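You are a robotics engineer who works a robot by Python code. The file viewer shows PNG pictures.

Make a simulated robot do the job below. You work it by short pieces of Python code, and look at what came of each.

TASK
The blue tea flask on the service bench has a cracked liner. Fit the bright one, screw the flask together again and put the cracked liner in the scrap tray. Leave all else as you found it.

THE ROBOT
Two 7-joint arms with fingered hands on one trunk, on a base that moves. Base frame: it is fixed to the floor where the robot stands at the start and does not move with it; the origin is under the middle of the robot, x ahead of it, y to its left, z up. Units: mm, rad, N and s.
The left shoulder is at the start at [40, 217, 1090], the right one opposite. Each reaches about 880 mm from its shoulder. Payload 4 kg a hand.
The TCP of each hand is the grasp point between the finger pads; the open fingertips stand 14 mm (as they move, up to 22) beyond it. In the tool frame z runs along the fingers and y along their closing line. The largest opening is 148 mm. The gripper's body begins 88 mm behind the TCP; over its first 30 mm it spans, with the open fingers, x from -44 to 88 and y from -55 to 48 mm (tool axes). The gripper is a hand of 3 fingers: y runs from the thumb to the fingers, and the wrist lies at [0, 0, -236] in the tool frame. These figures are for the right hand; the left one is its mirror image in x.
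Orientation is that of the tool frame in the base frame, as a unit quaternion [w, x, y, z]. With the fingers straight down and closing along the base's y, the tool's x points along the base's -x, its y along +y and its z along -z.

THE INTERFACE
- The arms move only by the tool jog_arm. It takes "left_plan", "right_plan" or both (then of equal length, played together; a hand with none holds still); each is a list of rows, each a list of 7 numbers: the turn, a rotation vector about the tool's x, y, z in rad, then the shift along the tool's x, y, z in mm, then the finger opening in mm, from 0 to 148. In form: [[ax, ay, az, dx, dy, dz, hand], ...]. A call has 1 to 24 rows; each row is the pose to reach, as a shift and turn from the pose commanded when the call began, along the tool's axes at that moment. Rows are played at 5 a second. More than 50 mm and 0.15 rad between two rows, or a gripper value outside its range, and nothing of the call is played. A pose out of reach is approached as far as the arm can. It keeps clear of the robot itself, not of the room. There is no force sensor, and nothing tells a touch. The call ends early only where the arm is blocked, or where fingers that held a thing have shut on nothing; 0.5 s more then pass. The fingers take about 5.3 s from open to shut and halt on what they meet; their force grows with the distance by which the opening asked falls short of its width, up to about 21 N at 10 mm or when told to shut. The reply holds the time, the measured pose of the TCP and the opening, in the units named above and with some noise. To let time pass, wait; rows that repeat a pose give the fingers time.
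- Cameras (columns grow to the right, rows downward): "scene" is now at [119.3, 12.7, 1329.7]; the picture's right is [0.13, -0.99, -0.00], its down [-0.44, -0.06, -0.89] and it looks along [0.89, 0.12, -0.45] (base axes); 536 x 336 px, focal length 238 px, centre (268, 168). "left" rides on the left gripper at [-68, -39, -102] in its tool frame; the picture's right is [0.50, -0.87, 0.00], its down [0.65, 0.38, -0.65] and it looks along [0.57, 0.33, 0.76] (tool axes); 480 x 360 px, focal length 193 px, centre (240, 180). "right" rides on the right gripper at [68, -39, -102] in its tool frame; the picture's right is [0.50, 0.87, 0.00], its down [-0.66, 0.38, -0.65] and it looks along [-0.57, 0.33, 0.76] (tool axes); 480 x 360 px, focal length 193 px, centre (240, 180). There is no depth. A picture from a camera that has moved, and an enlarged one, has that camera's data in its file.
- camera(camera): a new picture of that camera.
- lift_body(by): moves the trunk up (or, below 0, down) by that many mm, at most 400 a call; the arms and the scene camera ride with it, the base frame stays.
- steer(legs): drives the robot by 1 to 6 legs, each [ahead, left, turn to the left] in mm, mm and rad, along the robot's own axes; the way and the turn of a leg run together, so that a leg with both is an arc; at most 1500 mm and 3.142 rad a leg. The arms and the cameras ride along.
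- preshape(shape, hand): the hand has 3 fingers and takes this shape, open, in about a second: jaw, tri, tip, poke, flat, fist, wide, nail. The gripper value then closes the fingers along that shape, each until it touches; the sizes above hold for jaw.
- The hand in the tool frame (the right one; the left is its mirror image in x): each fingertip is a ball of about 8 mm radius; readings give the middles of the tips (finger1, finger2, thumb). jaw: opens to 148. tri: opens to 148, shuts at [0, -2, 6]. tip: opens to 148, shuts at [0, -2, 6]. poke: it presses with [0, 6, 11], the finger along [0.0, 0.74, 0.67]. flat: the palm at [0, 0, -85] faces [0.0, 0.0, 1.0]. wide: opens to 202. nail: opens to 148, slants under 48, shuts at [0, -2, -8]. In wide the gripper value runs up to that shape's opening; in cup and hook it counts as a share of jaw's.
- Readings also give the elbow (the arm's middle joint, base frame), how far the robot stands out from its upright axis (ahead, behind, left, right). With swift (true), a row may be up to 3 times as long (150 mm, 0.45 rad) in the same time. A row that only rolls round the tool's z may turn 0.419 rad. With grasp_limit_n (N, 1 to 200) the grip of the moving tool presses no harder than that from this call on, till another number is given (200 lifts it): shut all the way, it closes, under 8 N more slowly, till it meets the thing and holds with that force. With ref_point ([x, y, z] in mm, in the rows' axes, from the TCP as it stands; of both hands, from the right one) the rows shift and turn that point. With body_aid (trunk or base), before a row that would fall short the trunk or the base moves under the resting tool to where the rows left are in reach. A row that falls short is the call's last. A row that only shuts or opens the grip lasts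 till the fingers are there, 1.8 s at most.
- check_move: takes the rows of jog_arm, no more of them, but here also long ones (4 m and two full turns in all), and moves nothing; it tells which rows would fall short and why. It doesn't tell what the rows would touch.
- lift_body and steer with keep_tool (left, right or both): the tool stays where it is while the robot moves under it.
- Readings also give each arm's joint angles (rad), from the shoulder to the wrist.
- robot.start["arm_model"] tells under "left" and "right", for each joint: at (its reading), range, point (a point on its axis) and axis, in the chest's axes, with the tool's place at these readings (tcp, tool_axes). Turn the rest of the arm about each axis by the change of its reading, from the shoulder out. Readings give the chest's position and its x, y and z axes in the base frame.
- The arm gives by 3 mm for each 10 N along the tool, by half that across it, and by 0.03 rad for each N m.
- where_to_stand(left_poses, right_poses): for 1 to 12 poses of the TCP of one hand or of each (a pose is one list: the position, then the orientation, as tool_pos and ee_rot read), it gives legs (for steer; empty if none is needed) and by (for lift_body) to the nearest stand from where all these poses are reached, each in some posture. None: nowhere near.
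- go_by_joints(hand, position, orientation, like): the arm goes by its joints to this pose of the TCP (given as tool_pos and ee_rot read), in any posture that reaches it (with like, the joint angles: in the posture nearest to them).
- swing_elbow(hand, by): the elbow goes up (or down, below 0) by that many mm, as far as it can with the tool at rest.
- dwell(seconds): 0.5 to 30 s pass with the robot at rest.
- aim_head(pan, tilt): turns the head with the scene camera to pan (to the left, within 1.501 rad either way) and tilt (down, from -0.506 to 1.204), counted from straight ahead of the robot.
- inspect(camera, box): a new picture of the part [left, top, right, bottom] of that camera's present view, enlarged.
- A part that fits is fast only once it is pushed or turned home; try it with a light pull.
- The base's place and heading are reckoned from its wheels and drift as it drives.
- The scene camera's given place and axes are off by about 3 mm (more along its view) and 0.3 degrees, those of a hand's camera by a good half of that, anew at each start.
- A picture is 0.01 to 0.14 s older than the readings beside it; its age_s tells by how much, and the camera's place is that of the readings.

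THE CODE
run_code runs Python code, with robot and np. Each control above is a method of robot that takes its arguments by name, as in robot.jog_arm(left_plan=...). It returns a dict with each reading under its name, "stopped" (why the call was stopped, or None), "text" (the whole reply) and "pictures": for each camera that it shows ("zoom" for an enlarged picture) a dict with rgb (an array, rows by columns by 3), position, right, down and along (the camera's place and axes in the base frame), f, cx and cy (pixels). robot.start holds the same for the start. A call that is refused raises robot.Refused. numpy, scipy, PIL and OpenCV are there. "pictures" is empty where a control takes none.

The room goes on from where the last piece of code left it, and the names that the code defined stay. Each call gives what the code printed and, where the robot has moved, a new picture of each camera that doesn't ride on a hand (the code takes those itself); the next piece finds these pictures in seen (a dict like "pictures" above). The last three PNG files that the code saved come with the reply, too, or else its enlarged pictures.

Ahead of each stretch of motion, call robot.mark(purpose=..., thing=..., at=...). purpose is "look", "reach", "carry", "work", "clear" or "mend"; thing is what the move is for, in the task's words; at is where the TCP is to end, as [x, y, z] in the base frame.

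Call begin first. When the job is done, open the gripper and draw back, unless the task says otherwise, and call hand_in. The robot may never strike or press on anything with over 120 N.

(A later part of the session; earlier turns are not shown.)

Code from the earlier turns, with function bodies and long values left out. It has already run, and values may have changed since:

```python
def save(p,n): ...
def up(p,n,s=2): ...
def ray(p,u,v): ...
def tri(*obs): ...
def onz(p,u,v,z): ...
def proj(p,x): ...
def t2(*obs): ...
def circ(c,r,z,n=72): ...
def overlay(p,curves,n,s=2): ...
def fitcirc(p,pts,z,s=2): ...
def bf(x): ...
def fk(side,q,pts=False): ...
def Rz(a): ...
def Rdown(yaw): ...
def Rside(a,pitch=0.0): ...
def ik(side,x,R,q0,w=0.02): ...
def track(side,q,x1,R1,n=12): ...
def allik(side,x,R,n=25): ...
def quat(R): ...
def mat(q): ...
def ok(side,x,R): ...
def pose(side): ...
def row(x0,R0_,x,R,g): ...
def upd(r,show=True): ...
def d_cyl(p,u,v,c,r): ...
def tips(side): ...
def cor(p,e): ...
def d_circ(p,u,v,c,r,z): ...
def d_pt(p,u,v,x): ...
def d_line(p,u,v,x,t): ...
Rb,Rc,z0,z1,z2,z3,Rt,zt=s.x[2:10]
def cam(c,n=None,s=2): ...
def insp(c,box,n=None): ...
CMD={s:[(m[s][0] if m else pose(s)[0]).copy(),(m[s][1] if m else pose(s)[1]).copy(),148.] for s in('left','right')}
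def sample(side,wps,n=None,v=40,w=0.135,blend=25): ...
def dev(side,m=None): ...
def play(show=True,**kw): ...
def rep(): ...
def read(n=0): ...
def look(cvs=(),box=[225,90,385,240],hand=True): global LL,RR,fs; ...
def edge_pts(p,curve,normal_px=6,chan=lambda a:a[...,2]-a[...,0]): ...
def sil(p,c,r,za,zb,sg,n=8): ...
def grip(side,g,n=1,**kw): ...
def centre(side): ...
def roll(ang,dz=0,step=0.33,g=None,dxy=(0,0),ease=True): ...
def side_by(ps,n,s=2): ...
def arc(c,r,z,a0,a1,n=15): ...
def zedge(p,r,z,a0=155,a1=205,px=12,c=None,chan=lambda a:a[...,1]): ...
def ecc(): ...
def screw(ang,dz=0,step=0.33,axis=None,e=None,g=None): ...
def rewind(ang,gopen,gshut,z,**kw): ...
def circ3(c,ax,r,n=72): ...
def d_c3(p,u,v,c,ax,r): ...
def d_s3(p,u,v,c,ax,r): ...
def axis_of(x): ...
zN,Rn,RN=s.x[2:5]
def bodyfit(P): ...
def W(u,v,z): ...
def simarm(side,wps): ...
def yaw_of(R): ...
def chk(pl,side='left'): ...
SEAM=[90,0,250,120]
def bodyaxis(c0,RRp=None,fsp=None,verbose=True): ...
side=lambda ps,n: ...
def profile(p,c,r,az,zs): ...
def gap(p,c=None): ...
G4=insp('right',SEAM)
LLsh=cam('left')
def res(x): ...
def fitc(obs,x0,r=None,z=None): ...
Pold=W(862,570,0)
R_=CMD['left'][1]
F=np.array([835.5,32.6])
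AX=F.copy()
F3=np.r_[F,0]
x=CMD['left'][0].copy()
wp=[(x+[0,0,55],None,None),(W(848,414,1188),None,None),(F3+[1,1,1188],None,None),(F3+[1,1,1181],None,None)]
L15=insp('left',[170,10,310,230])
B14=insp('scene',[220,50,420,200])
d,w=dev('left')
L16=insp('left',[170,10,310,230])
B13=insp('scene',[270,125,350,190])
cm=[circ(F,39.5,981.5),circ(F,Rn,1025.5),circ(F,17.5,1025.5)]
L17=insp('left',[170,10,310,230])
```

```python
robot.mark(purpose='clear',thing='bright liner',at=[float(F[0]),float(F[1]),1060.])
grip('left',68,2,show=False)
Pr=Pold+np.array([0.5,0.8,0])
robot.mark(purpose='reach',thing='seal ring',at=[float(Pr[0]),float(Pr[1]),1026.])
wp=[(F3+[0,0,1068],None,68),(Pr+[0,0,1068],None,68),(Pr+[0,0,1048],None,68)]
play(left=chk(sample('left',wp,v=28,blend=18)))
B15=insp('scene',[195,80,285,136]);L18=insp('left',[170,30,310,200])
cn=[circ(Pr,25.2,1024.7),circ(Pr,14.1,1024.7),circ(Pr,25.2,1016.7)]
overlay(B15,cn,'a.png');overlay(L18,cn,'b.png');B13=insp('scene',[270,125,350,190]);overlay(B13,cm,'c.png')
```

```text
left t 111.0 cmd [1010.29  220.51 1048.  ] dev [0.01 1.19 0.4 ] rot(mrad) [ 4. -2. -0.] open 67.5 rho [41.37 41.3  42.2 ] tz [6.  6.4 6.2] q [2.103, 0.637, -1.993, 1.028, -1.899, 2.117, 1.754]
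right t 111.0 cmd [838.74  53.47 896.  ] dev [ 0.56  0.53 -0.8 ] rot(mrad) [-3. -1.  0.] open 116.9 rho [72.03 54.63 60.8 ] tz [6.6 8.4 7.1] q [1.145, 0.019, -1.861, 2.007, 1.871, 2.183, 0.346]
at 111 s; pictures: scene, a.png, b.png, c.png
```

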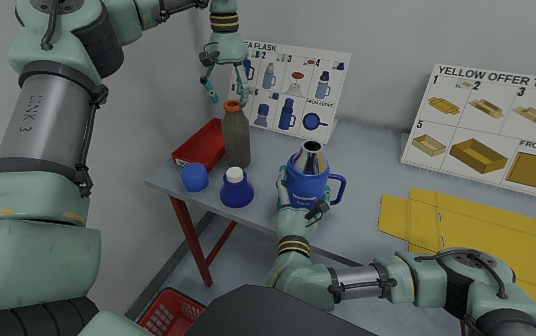

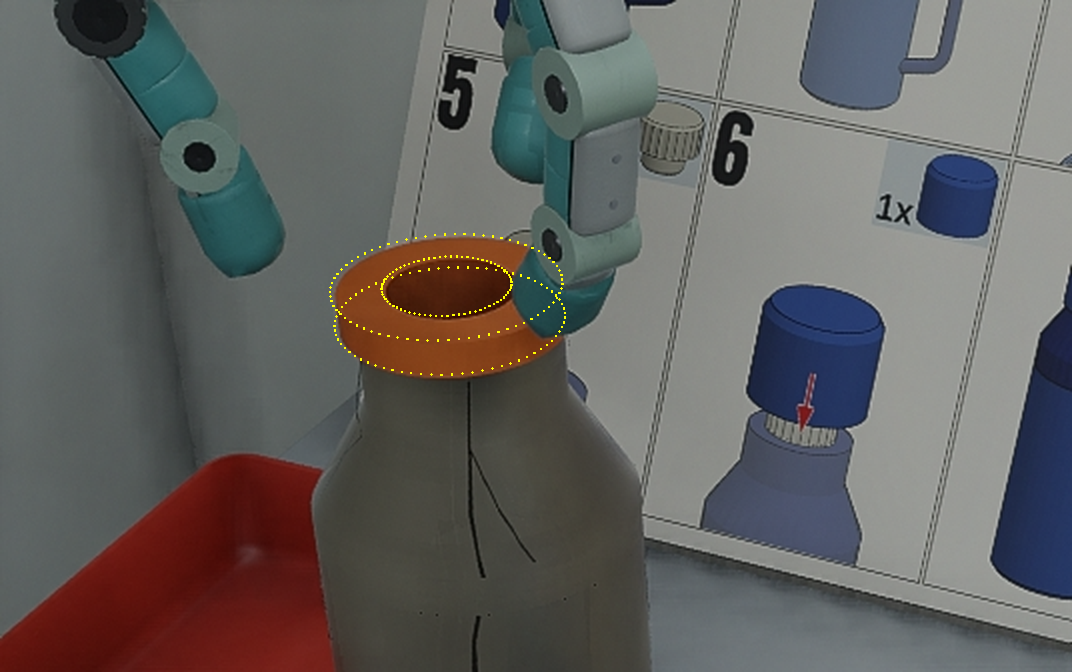

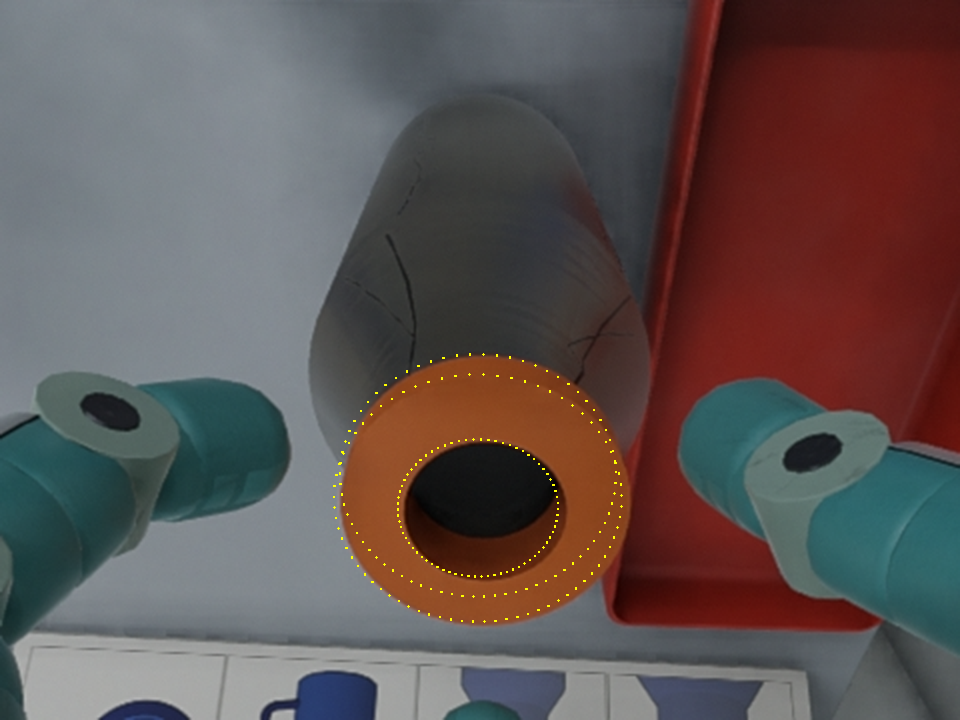

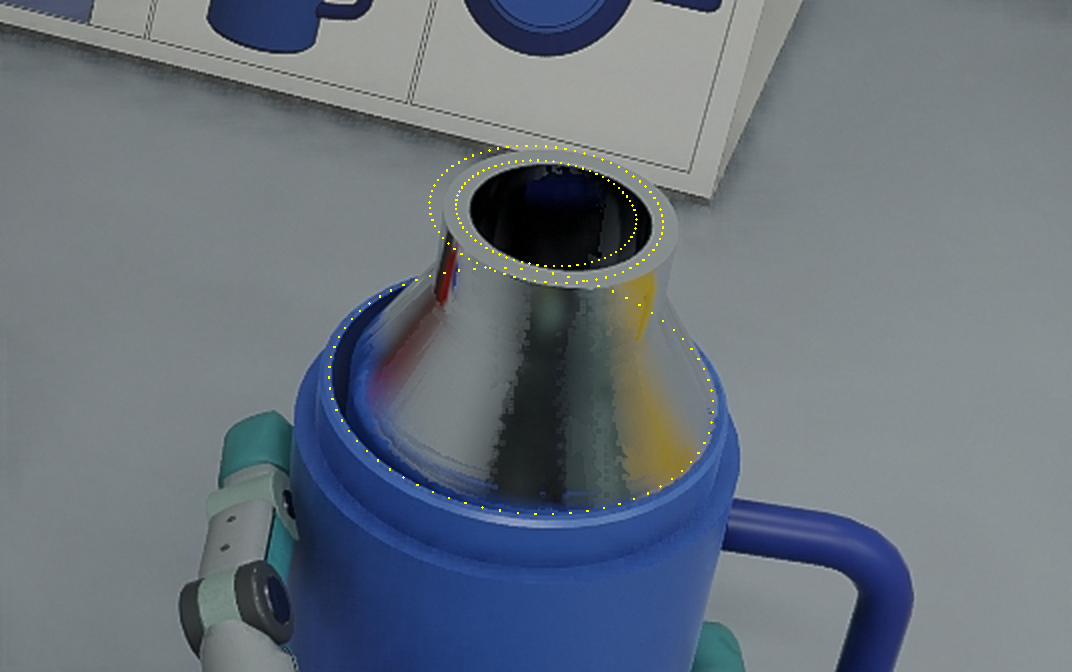

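```python
play(left=sample('left',[(Pr+[0.7,0,1026],None,62)],v=12),show=False)
grip('left',36,2,grasp_limit_n=9)
print(centre('left'),ecc());L19=insp('left',[170,60,310,200]);B16=insp('scene',[195,80,285,136])
robot.mark(purpose='carry',thing='seal ring',at=[float(F[0]),float(F[1]),1035.])
x=CMD['left'][0].copy()
play(left=[(x+[0,0,d],R_,36) for d in (1.5,4,8,13)])
L20=insp('left',[170,60,310,200]);side([L19,L20],'b.png');B17=insp('scene',[195,80,285,136]);side_by([B16,B17],'a.png')
```

```text
left t 113.4 cmd [1010.99  220.51 1026.  ] dev [ 0.01  0.49 -0.4 ] rot(mrad) [ 4. -2. -0.] open 47.0 rho [31.11 30.74 29.3 ] tz [4.8 5.1 4.7] q [2.063, 0.661, -1.97, 1.075, -1.901, 2.066, 1.81]
right t 113.4 cmd [838.74  53.47 896.  ] dev [ 0.66  0.53 -0.9 ] rot(mrad) [-5. -0. -1.] open 116.7 rho [72.03 53.4  60.  ] tz [6.6 9.  6.5] q [1.145, 0.019, -1.861, 2.007, 1.873, 2.183, 0.346]
(array([1011.04,  219.89]), 30.408623401573873) [-0.2   1.11  0.  ]
left t 114.7 cmd [1010.99  220.51 1039.  ] dev [ 0.01 -0.11  1.1 ] rot(mrad) [ 2. -4. -0.] open 47.2 rho [31.11 30.74 29.3 ] tz [4.8 5.1 4.7] q [2.086, 0.646, -1.983, 1.047, -1.899, 2.096, 1.778]
right t 114.7 cmd [838.74  53.47 896.  ] dev [ 0.66  0.63 -0.9 ] rot(mrad) [-5. -0. -1.] open 116.4 rho [72.03 53.4  60.  ] tz [6.6 9.  6.5] q [1.145, 0.019, -1.861, 2.007, 1.873, 2.183, 0.346]
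at 115 s; pictures: scene, b.png, a.png
```

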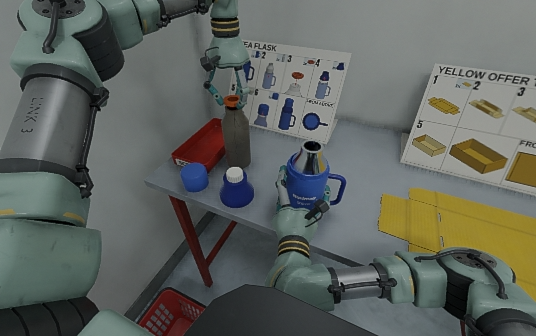

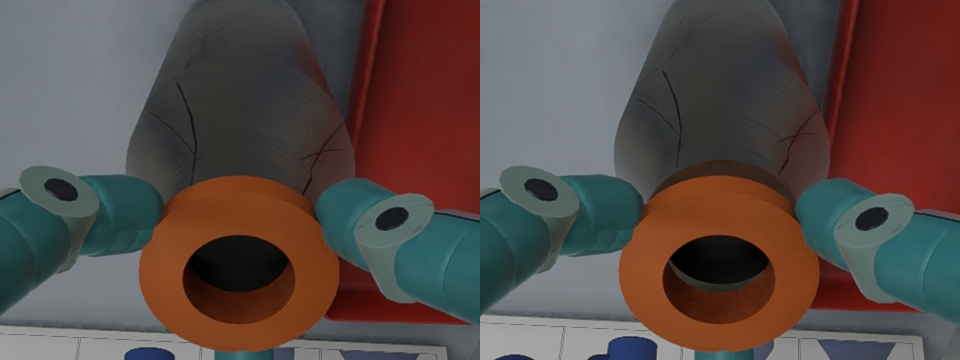

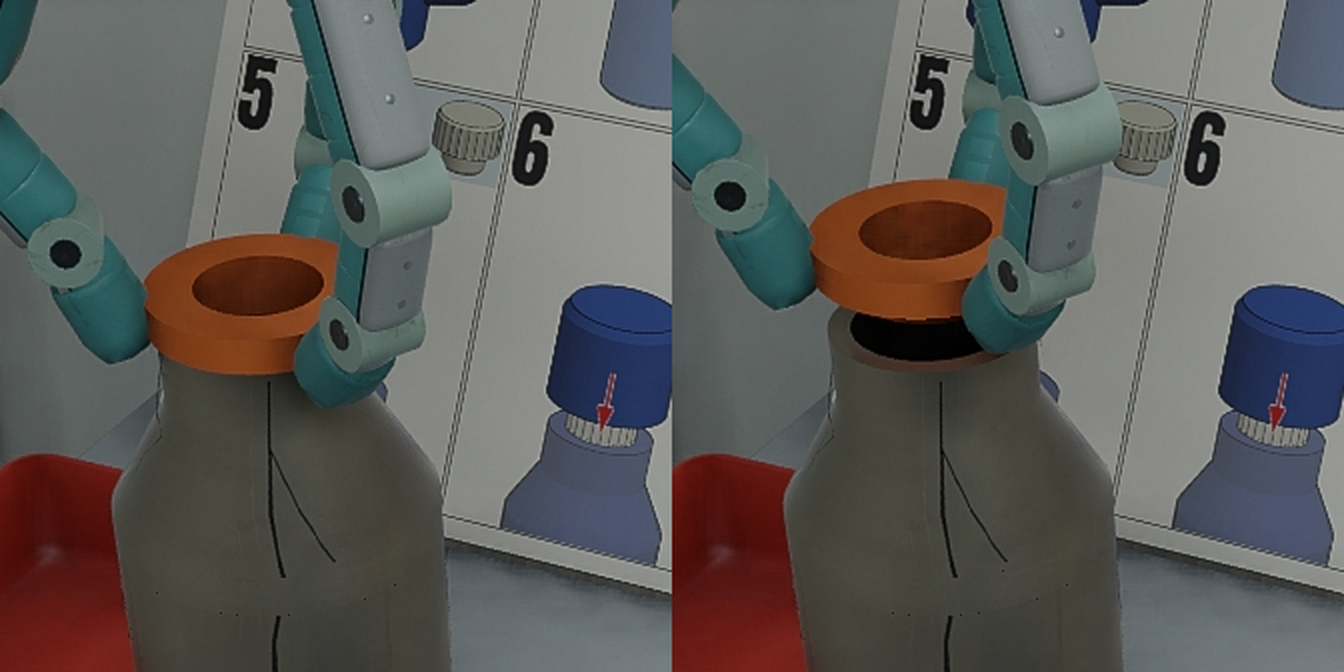

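```python
x=CMD['left'][0].copy()
wp=[(x+[0,0,26],None,None),([835.5,31.8,1066],None,None),([835.5,31.8,1046],None,None)]
play(left=chk(sample('left',wp,v=26,blend=16)))
B18=insp('scene',[270,120,350,185],'a.png');L21=insp('left',[170,60,310,200],'b.png');print(centre('left'))
```

```text
left t 118.1 cmd [ 835.5   31.8 1046. ] dev [-1.1  1.4 -1. ] rot(mrad) [ 4. -4. -0.] open 47.2 rho [31.11 30.74 29.3 ] tz [4.8 5.1 4.7] q [2.047, 0.452, -1.677, 1.592, -1.838, 2.053, 2.599]
right t 118.1 cmd [838.74  53.47 896.  ] dev [ 0.56  0.53 -0.9 ] rot(mrad) [-5. -0. -1.] open 117.2 rho [72.03 54.   60.  ] tz [6.6 9.3 6.5] q [1.145, 0.017, -1.861, 2.007, 1.874, 2.183, 0.344]
(array([834.45,  32.1 ]), 30.408717240070132)
at 118 s; pictures: scene, a.png, b.png
```

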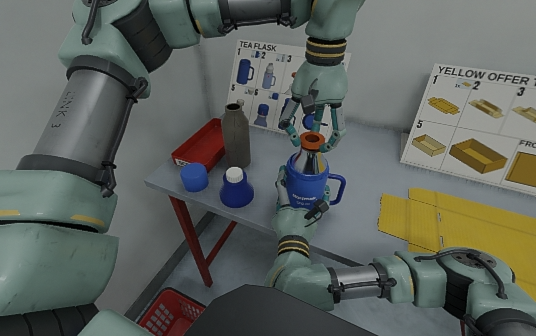

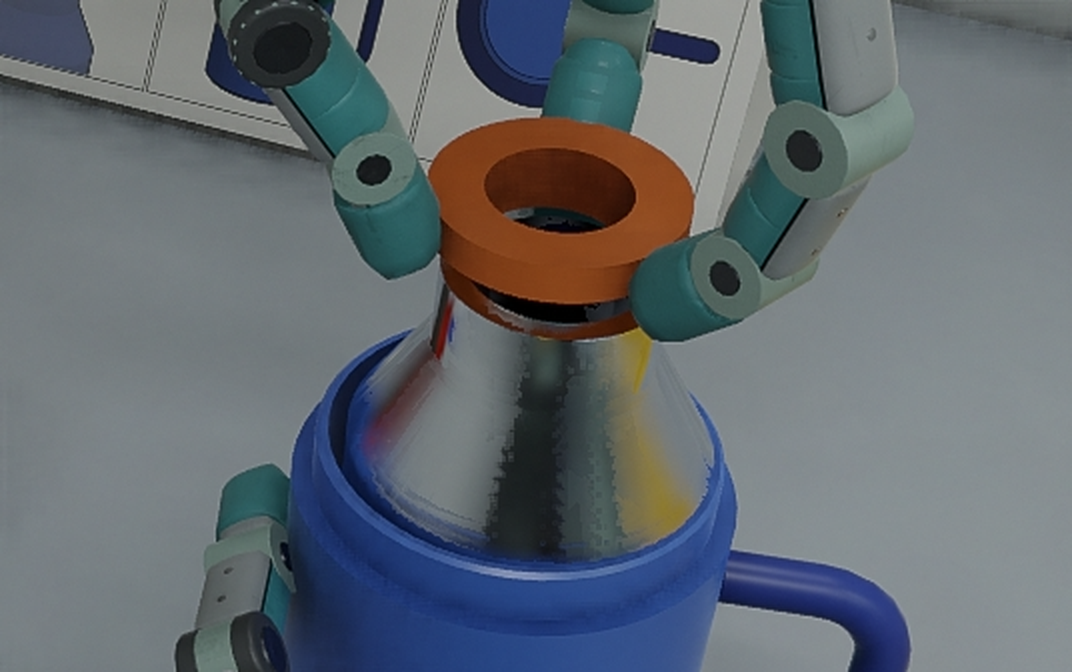

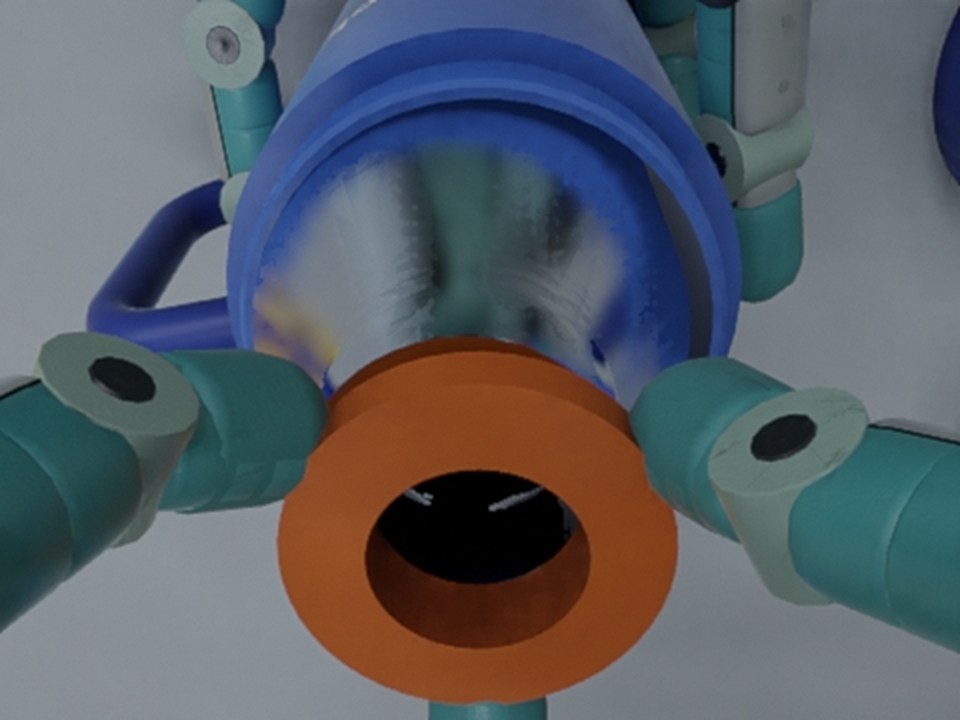

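```python
print('ring hole');rh=fitc([(B18,[(484,186),(552,148),(636,196),(568,233)]),(L21,[(365,562),(478,470),(591,560),(479,648)])],[835,32,1043,14])
print('ring top');rt=fitc([(B18,[(428,180),(545,118),(693,200),(575,268),(470,131),(640,138)]),(L21,[(278,545),(678,545),(480,703),(478,383)])],[835,32,1043,25])
print('mouth');mo=fitc([(B13,[(470,210),(550,163),(652,224),(570,270),(495,175),(625,258)])],[835,30,1025,17.5],z=1025.3)
fitc([(B18,[(440,265),(480,318),(565,339),(625,329)]),(L21,[(468,336),(430,341),(510,343)])],[835,30,1025,22.6],r=22.6)
print('body');fitc([(B18,[(328,424),(350,372),(375,509),(465,554),(550,565),(655,545),(713,465)]),(L21,[(483,100),(712,300),(255,290),(640,160),(330,158)])],[835,32,981,39.5])
```

```text
ring hole
[ 836.27   31.86 1042.28   14.47] rms 0.44
ring top
[ 835.6    31.92 1042.71   25.33] rms 0.48
mouth
[ 834.93   29.74 1025.3    17.56] rms 0.09
[ 834.9    30.24 1024.79   22.6 ] rms 0.2
body
[835.95  32.43 981.11  39.75] rms 0.55
at 118 s; pictures: none, as the robot has not moved
```

```python
x=CMD['left'][0].copy()
play(left=[(x+np.array(d),R_,36) for d in ([-.7,-1.4,-1],[-.8,-1.5,-2.5],[-.8,-1.5,-5],[-.6,-1.1,-7.5],[-.4,-.6,-9.3],[-.4,-.6,-10.3])])
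B19=insp('scene',[270,125,350,190]);cr=[circ(F,25.2,1033.3),circ(F,25.2,1025.3),circ(F,39.6,981.5)];overlay(B19,cr,'a.png');L22=insp('left',[170,60,310,200]);side([L21,L22],'b.png')
```

```text
left t 119.8 cmd [ 835.1   31.2 1035.7] dev [-0.4  0.2 -1.1] rot(mrad) [ 2. -4. -0.] open 47.2 rho [31.11 30.74 29.3 ] tz [4.8 5.1 4.7] q [2.028, 0.454, -1.676, 1.602, -1.845, 2.037, 2.616]
right t 119.8 cmd [838.74  53.47 896.  ] dev [ 0.66  0.53 -0.8 ] rot(mrad) [-3. -2. -0.] open 117.1 rho [72.03 54.   60.  ] tz [6.6 9.3 6.5] q [1.145, 0.019, -1.861, 2.005, 1.873, 2.182, 0.346]
at 120 s; pictures: scene, a.png, b.png
```

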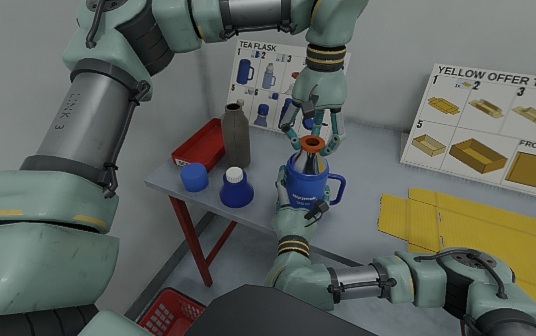

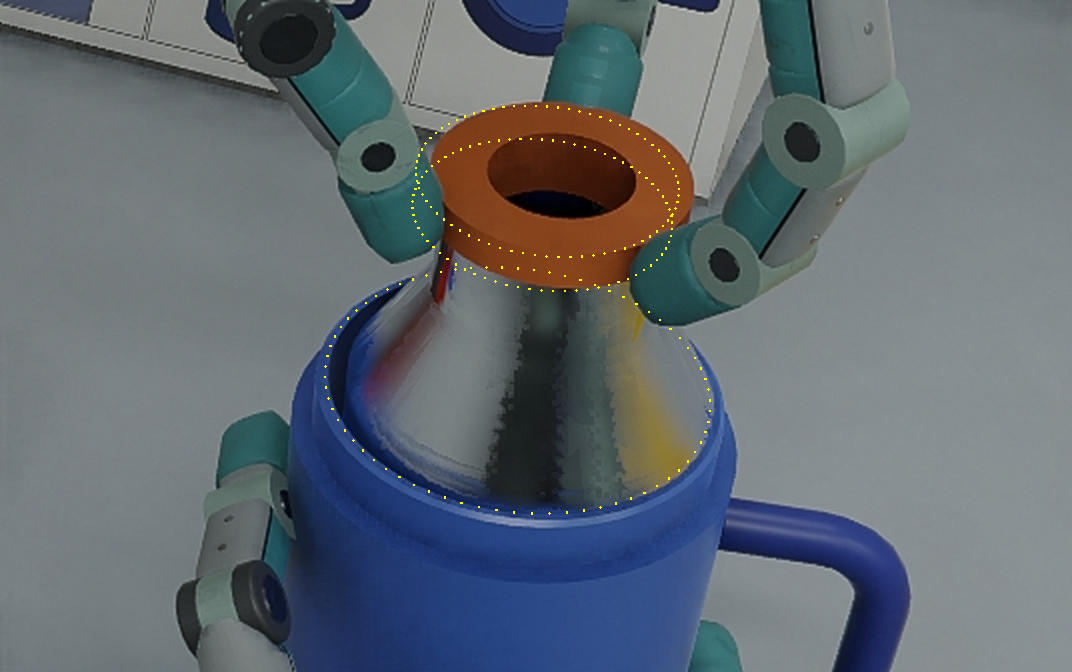

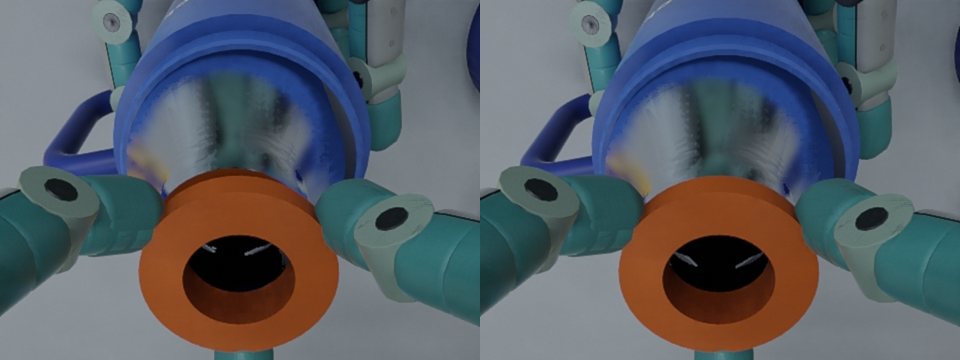

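```python
x=CMD['left'][0].copy()
robot.mark(purpose='work',thing='seal ring',at=[float(x[0]),float(x[1]+1.9),1035.])
play(left=[(x+np.array(d),R_,36) for d in ([0,1.2,0],[0,1.9,-0.3],[0,1.9,-1.0])],show=False)
robot.mark(purpose='clear',thing='seal ring',at=[float(x[0]),float(x[1]+1.9),1066.])
grip('left',68,2)
B19=insp('scene',[270,125,350,190]);overlay(B19,cr,'a.png');L22=insp('left',[170,60,310,200]);overlay(L22,cr,'b.png')
print('shoulder');SH=fitc([(LLsh,[(353,458),(638,455),(378,500),(615,500)])],[878,206,888,30.5],z=887.8)
fitc([(LLsh,[(396,555),(600,555),(498,514),(498,598)])],[878,206,906,20])
```

```text
left t 122.6 cmd [ 835.1   33.1 1034.7] dev [-0.9 -1.2  0.8] rot(mrad) [ 2. -2. -0.] open 67.3 rho [41.76 40.91 41.1 ] tz [5.6 5.4 6.1] q [2.028, 0.459, -1.676, 1.607, -1.847, 2.035, 2.616]
right t 122.6 cmd [838.74  53.47 896.  ] dev [ 0.56  0.53 -0.9 ] rot(mrad) [-3.  2. -1.] open 116.5 rho [72.03 54.   60.  ] tz [6.6 9.3 6.5] q [1.145, 0.019, -1.861, 2.005, 1.873, 2.183, 0.346]
shoulder
[875.86 208.6  887.8   29.73] rms 0.23
[805.81 227.69 934.46  -0.  ] rms 0.0
at 123 s; pictures: scene, a.png, b.png
```

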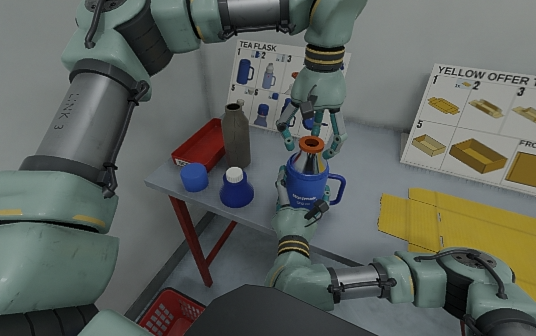

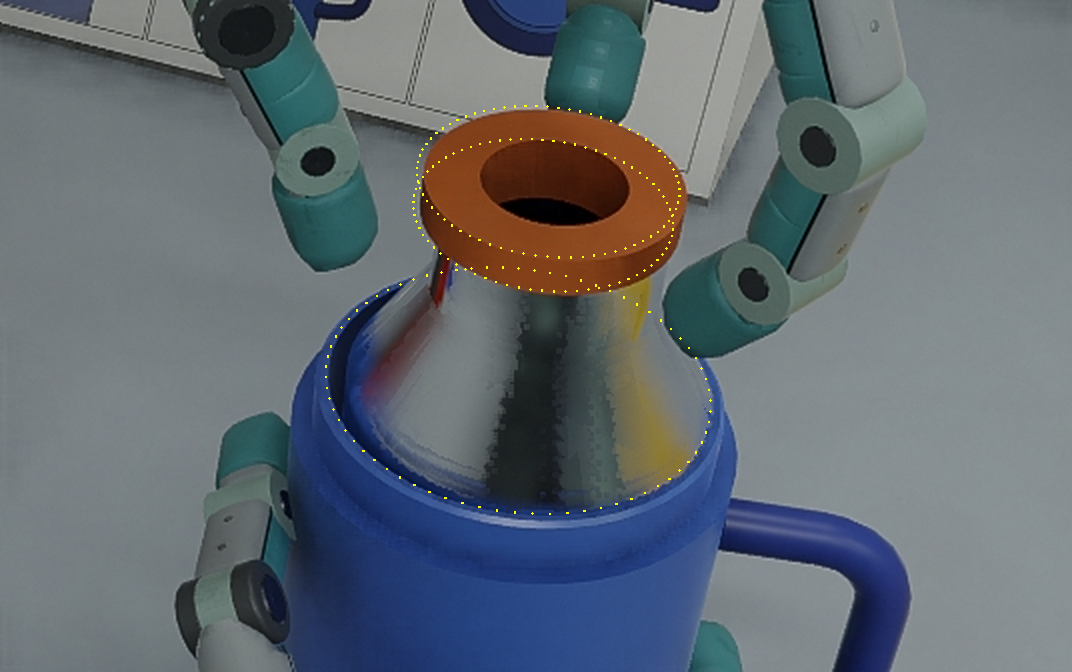

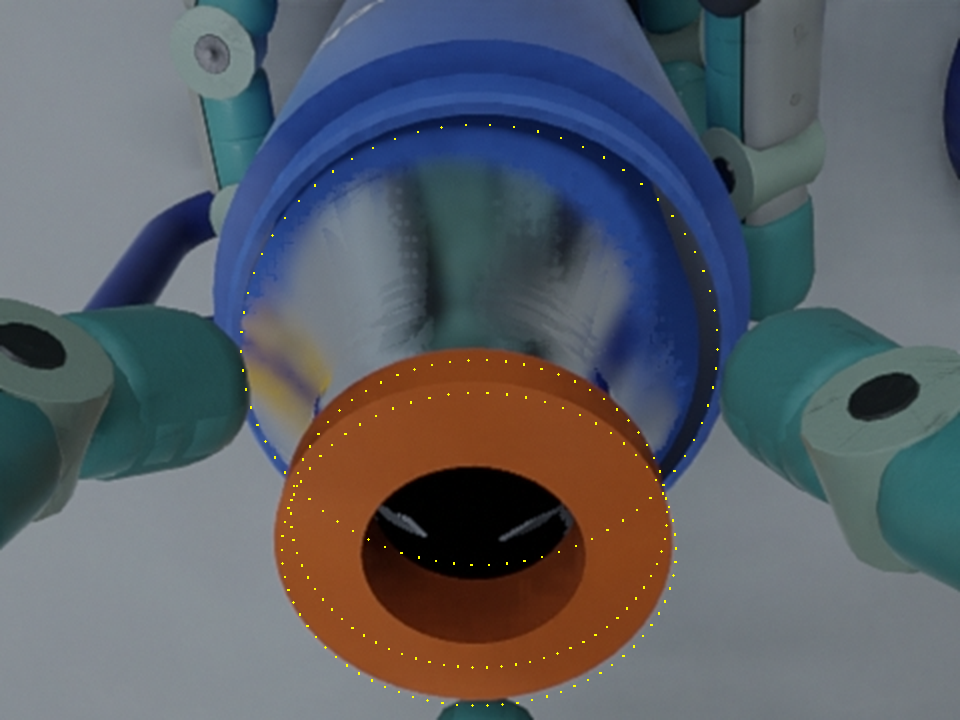

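```python
Ps=np.array([877.0,207.0,0])
robot.mark(purpose='reach',thing='flask shoulder with stopper',at=[877.,207.,835.5])
x=CMD['left'][0].copy()
wp=[(x+[0,0,36],None,70),(W(750,460,1068),None,95),(Ps+[0,0,1000],None,108),(Ps+[0,0,880],None,108),(Ps+[0,0,835.6],None,108)]
play(left=chk(sample('left',wp,v=28,blend=24)),grasp_limit_n=200)
cs=[circ(Ps,Rb,820.5),circ(Ps,30.5,820.5+67.3),circ(Ps,20,820.5+86)]
LL=cam('left');overlay(LL,cs,'b.png');fs=insp('scene',[180,110,330,220]);overlay(fs,cs,'a.png')
```

```text
left t 127.2 cmd [877.  207.  835.6] dev [1.4 0.6 0.5] rot(mrad) [ 2. -2.  2.] open 104.1 rho [60.88 61.98 62.2 ] tz [6.6 5.9 6.1] q [1.728, 0.935, -1.841, 1.895, -2.046, 1.684, 2.587]
right t 127.2 cmd [838.74  53.47 896.  ] dev [ 0.56  0.63 -0.9 ] rot(mrad) [-3.  2. -1.] open 117.0 rho [72.03 53.28 60.  ] tz [6.6 8.8 6.5] q [1.145, 0.021, -1.861, 2.007, 1.874, 2.182, 0.347]
at 127 s; pictures: scene, b.png, a.png
```

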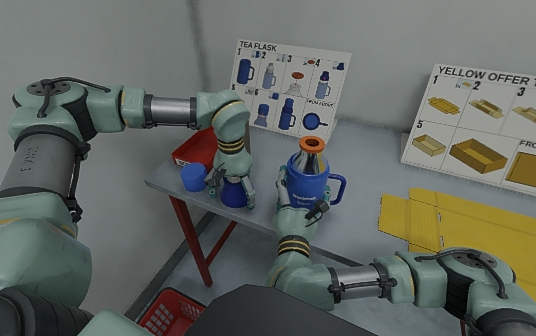

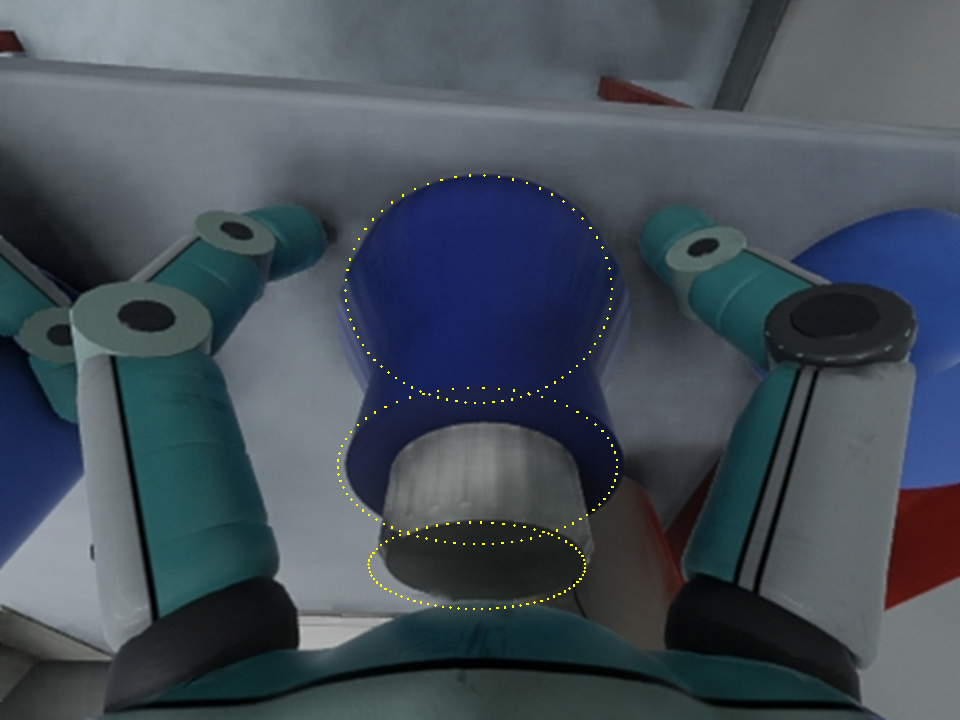

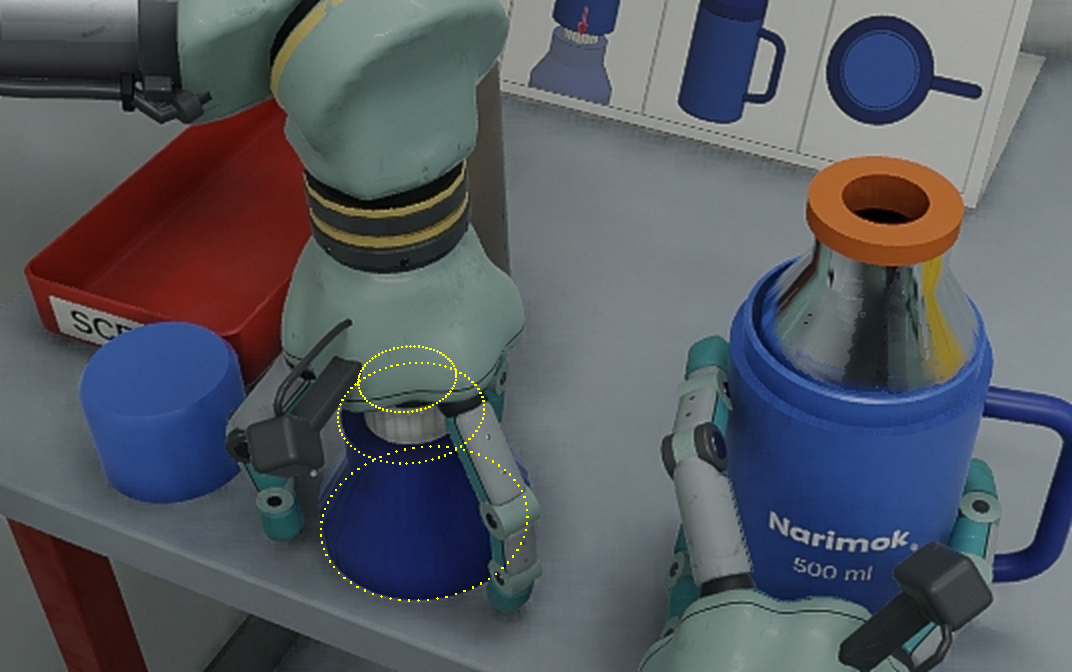

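```python
grip('left',74,2);print(centre('left'),ecc());LA=insp('left',[150,60,330,310])
robot.mark(purpose='carry',thing='flask shoulder with stopper',at=[float(F[0]),float(F[1]),990.])
e_=ecc();T=F3-CMD['left'][1]@e_+[0.5,0,0]
wp=[(Ps+[0,0,1020],None,None),(W(752,462,1072),None,None),(T+[0,0,1072],None,None),(T+[0,0,1030],None,None)]
play(left=chk(sample('left',wp,v=26,blend=20)))
LB=insp('left',[150,60,330,310]);side([LA,LB],'b.png');fs=insp('scene',[255,100,375,200]);zb=1030-15.3
overlay(fs,[circ(F,Rb,zb),circ(F,30.5,zb+67.3),circ(F,Rb,969)],'a.png');print(centre('left'));bodyaxis(AX)
```

```text
left t 128.8 cmd [877.  207.  835.6] dev [1.6 0.1 0.7] rot(mrad) [ 4. -2. -0.] open 87.1 rho [50.87 51.52 52.7 ] tz [5.9 6.7 5.9] q [1.728, 0.934, -1.841, 1.894, -2.046, 1.686, 2.587]
right t 128.8 cmd [838.74  53.47 896.  ] dev [ 0.66  0.63 -0.9 ] rot(mrad) [-3.  2. -1.] open 116.2 rho [72.03 53.28 60.  ] tz [6.6 8.8 6.5] q [1.145, 0.021, -1.861, 2.007, 1.873, 2.182, 0.346]
(array([878.77, 208.2 ]), 51.68978658281559) [ 0.38 -1.02  0.  ]
left t 133.2 cmd [ 835.84   31.53 1030.  ] dev [ 0.06 -1.73  1.7 ] rot(mrad) [ 2. -4. -0.] open 87.1 rho [49.79 52.03 52.7 ] tz [6.1 5.8 5.9] q [2.019, 0.454, -1.672, 1.604, -1.852, 2.033, 2.618]
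right t 133.2 cmd [838.74  53.47 896.  ] dev [ 0.46  0.53 -0.9 ] rot(mrad) [-3.  2. -1.] open 118.9 rho [72.03 54.25 60.6 ] tz [6.6 9.8 7.9] q [1.147, 0.017, -1.859, 2.009, 1.874, 2.185, 0.342]
(array([836.92,  31.28]), 51.505034129994016)
body axis at z950 [835.57  33.45] tilt mrad [-2. -3.] med res 0.26
at 133 s; pictures: scene, b.png, a.png
```

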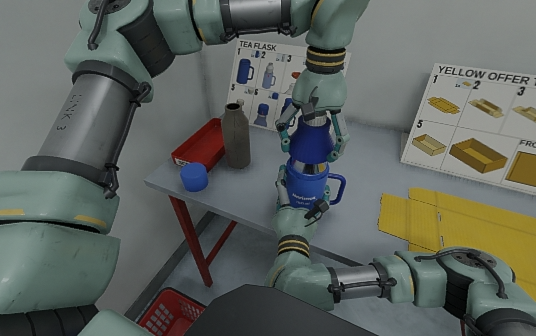

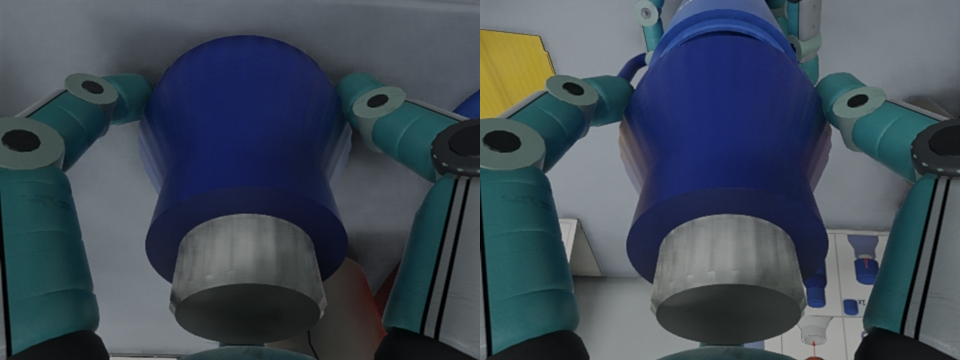

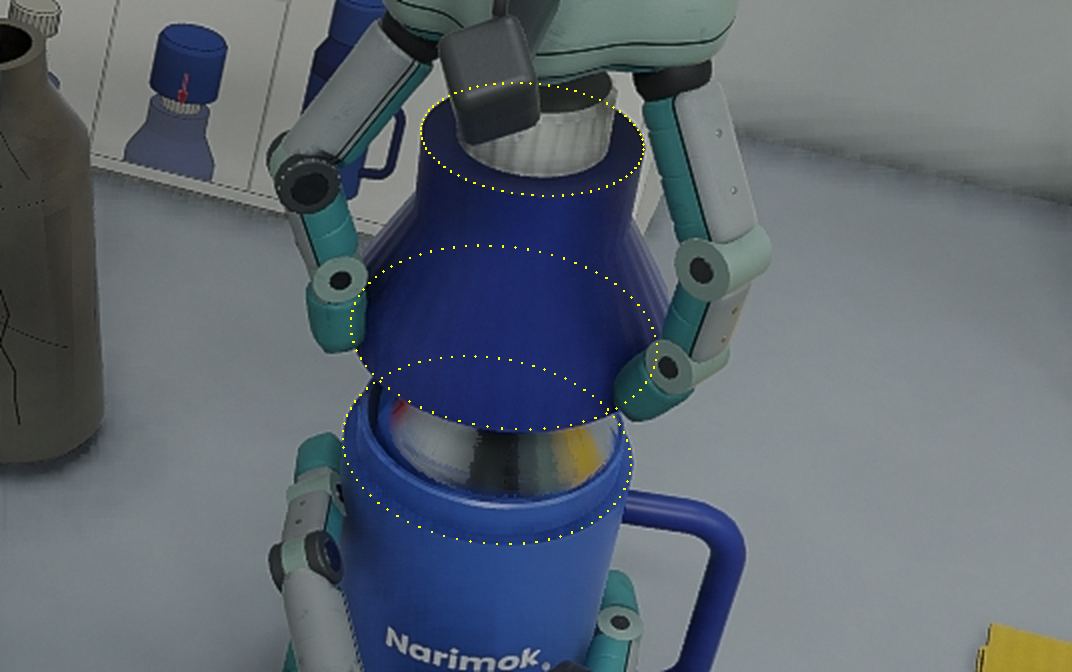

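```python
x=CMD['left'][0].copy()
play(left=sample('left',[([x[0],x[1]+0.3,1000],None,None)],v=8))
zb=1000-15.5
fs=insp('scene',[270,120,355,190]);cc=[circ(F,Rb,zb),circ(F,30.5,zb+67.3),circ(F,Rb,969),circ(F,42.8,981)];overlay(fs,cc,'a.png')
G6=insp('right',[0,0,160,120]);overlay(G6,cc,'b.png');LC=insp('left',[170,40,310,145]);overlay(LC,cc,'c.png')
```

```text
left t 135.1 cmd [ 835.84   31.83 1000.  ] dev [-1.34 -0.03  0.9 ] rot(mrad) [ 2. -4. -0.] open 87.0 rho [49.14 51.64 52.7 ] tz [6.5 5.5 5.9] q [1.96, 0.471, -1.672, 1.656, -1.88, 1.983, 2.676]
right t 135.1 cmd [838.74  53.47 896.  ] dev [ 0.56  0.53 -1.  ] rot(mrad) [-3.  2. -1.] open 117.1 rho [72.03 52.57 59.6 ] tz [6.6 8.9 7.4] q [1.147, 0.017, -1.859, 2.009, 1.874, 2.185, 0.342]
at 135 s; pictures: scene, a.png, b.png, c.png
```

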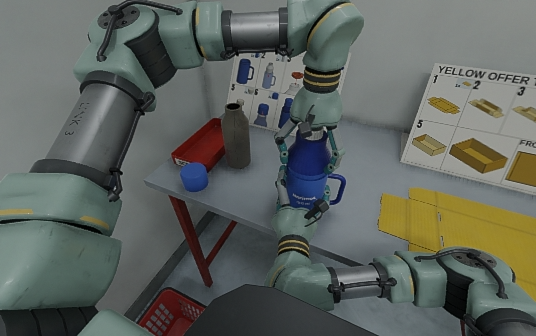

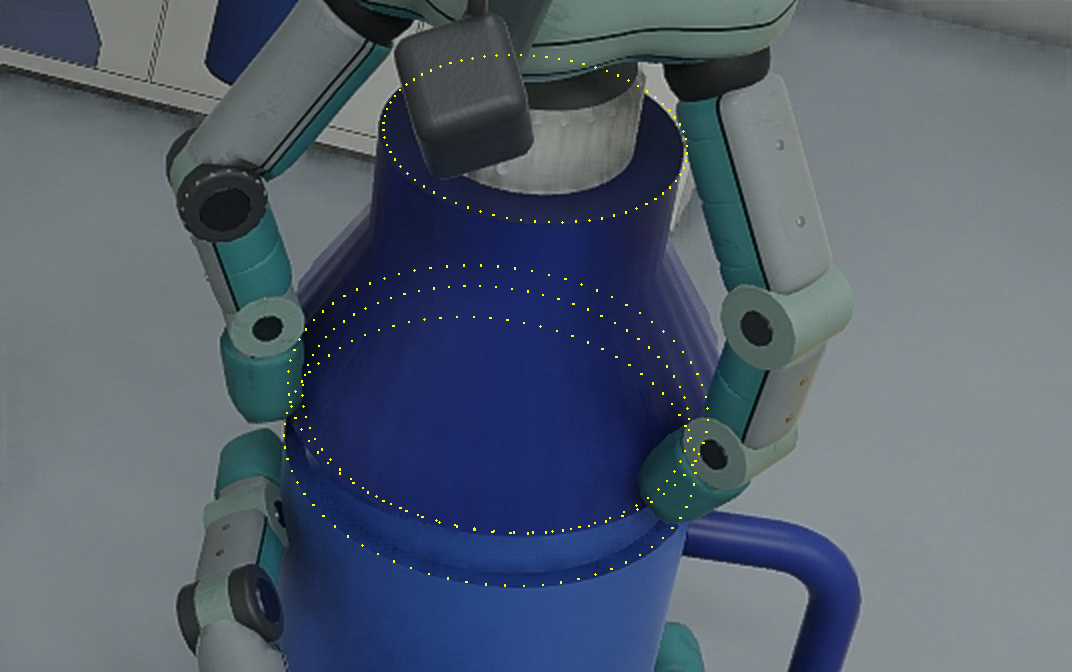

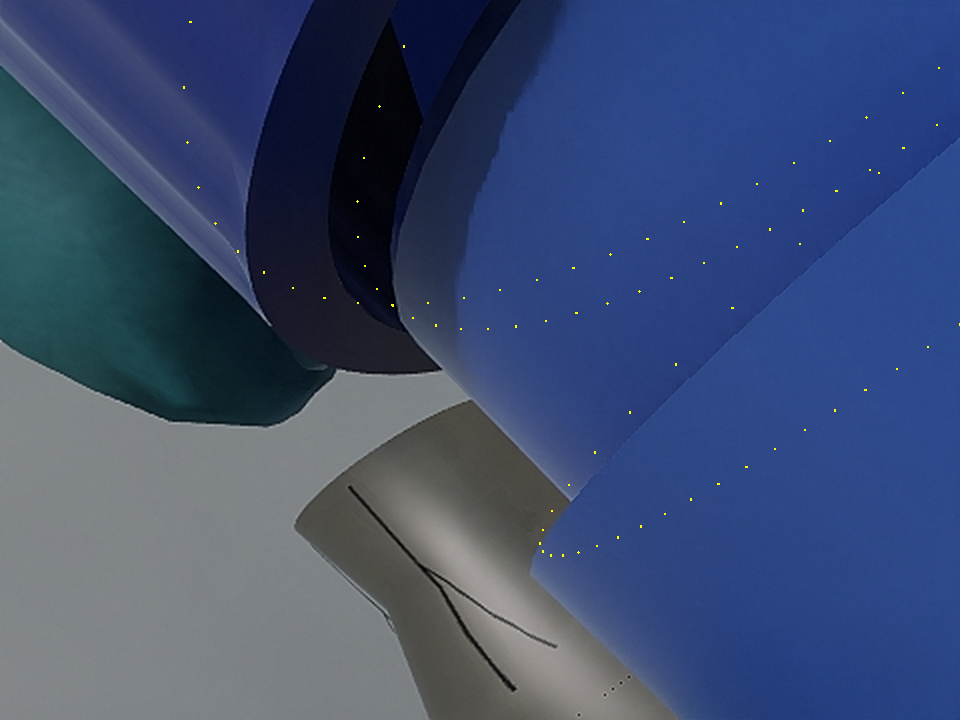

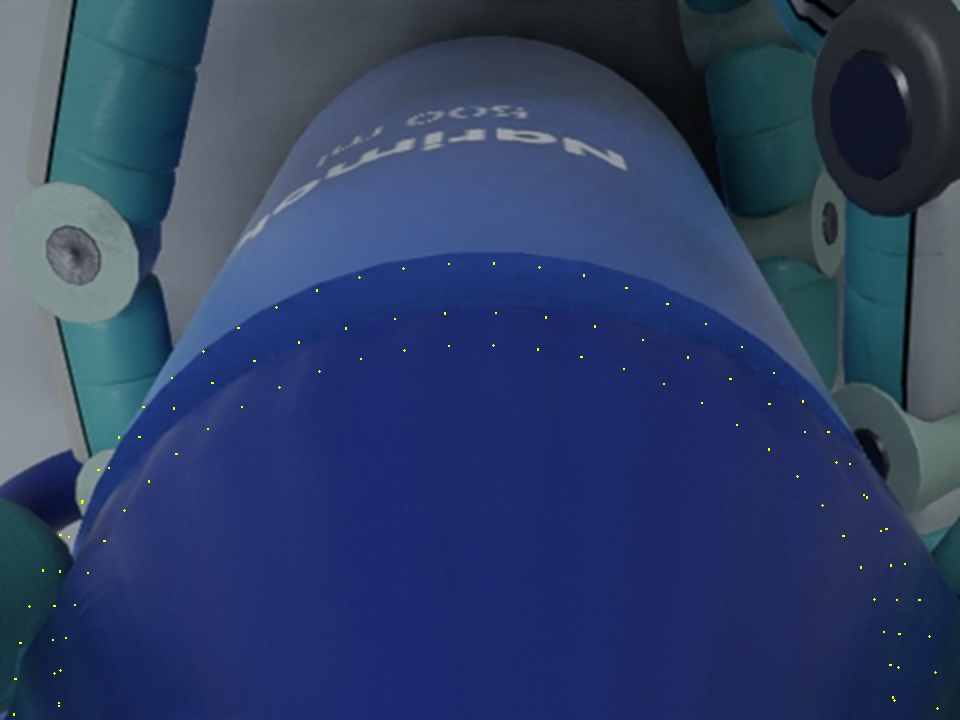

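```python
x=CMD['left'][0].copy();R_=CMD['left'][1]
play(left=[(np.array([x[0]-0.4,x[1],z]),R_,74) for z in (998.5,996,993.5,991.5,990,989)])
G7=insp('right',SEAM);print(gap(G7),centre('left'),ecc());side([G4,G7],'a.png');LC=insp('left',[150,60,330,310]);side([LB,LC],'b.png')
```

```text
left t 136.9 cmd [835.44  31.83 989.  ] dev [-0.74  1.27  3.3 ] rot(mrad) [ 4. -2. -0.] open 86.6 rho [50.16 51.64 52.2 ] tz [6.1 5.5 6.3] q [1.944, 0.475, -1.672, 1.667, -1.885, 1.97, 2.688]
right t 136.9 cmd [838.74  53.47 896.  ] dev [ 0.76  0.93 -1.1 ] rot(mrad) [-8.  1. -0.] open 117.1 rho [72.03 53.77 59.6 ] tz [6.6 9.1 7.4] q [1.148, 0.017, -1.861, 2.005, 1.878, 2.182, 0.342]
(np.float64(968.9), np.float64(5.75)) (array([835.36,  34.16]), 51.33114933233875) [ 0.85 -0.88  0.  ]
at 137 s; pictures: scene, a.png, b.png
```

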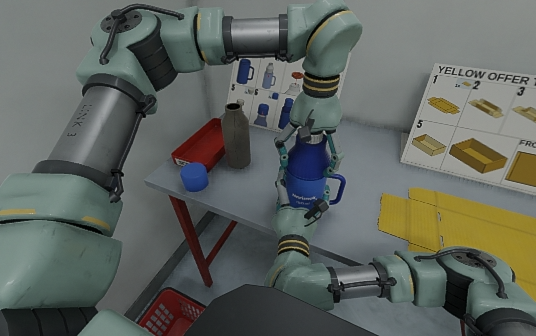

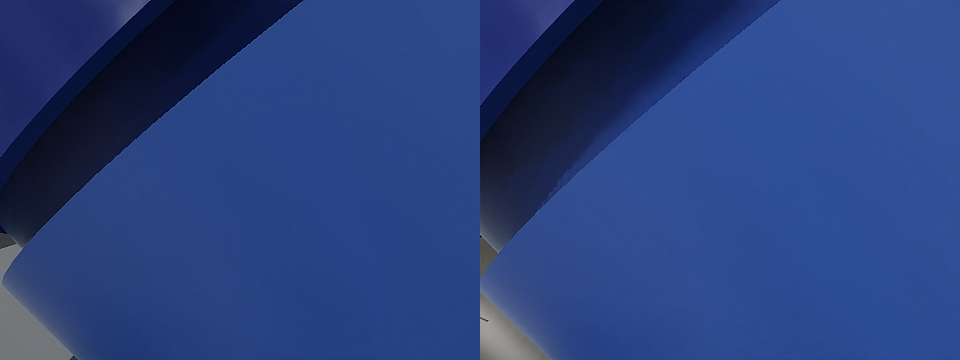

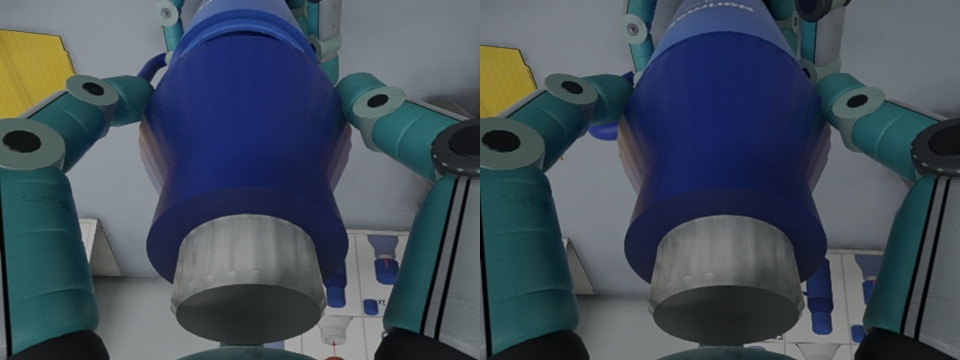

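```python
AX=np.array([835.5,33.0]);e_=np.array([0.8,-0.9,0])
robot.mark(purpose='work',thing='flask shoulder',at=[835.5,33.,984.])
play(left=screw(-2.0,-0.8,0.3,axis=AX,e=e_))
G8=insp('right',SEAM);g_=gap(G8);print(g_,centre('left'),ecc())
if g_[1]<5.3:
    play(left=screw(-3.5,-2.0,0.33,axis=AX,e=e_))
    G9=insp('right',SEAM);print(gap(G9),centre('left'),ecc());side([G8,G9],'a.png')
else: side([G7,G8],'a.png')
bodyaxis(AX);fs=insp('scene',[245,110,375,225],'b.png')
```

```text
left t 139.1 cmd [834.8   33.98 988.2 ] dev [-1.4   1.12  2.8 ] rot(mrad) [0. 0. 8.] open 86.4 rho [49.45 51.64 52.2 ] tz [6.2 5.5 6.3] q [2.023, 0.469, -1.794, 1.676, -1.759, 1.843, 0.726]
right t 139.1 cmd [838.74  53.47 896.  ] dev [ 0.86  0.83 -1.  ] rot(mrad) [-7.  3. -4.] open 117.2 rho [72.03 53.24 58.9 ] tz [ 6.6 10.4  6.7] q [1.148, 0.017, -1.859, 2.005, 1.878, 2.183, 0.342]
(np.float64(968.5), np.float64(4.9)) (array([834.23,  33.63]), 51.10213284734403) [ 1.26 -1.12  0.  ]
left t 142.1 cmd [835.82  31.84 986.2 ] dev [ 0.08 -0.24  2.3 ] rot(mrad) [2. 1. 3.] open 86.4 rho [50.34 51.64 52.2 ] tz [5.9 5.5 6.3] q [2.091, 0.445, -1.909, 1.67, -1.649, 1.731, -2.763]
right t 142.1 cmd [838.74  53.47 896.  ] dev [ 0.66  0.63 -1.1 ] rot(mrad) [-6.  2. -5.] open 117.1 rho [72.03 53.85 59.  ] tz [6.6 8.7 7. ] q [1.147, 0.017, -1.859, 2.007, 1.873, 2.187, 0.339]
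(np.float64(968.4), np.float64(2.7)) (array([835.62,  32.68]), 51.392149838351465) [ 0.75 -0.82  0.  ]
body axis at z950 [835.14  33.06] tilt mrad [-2.  3.] med res 0.25
at 142 s; pictures: scene, a.png, b.png
```

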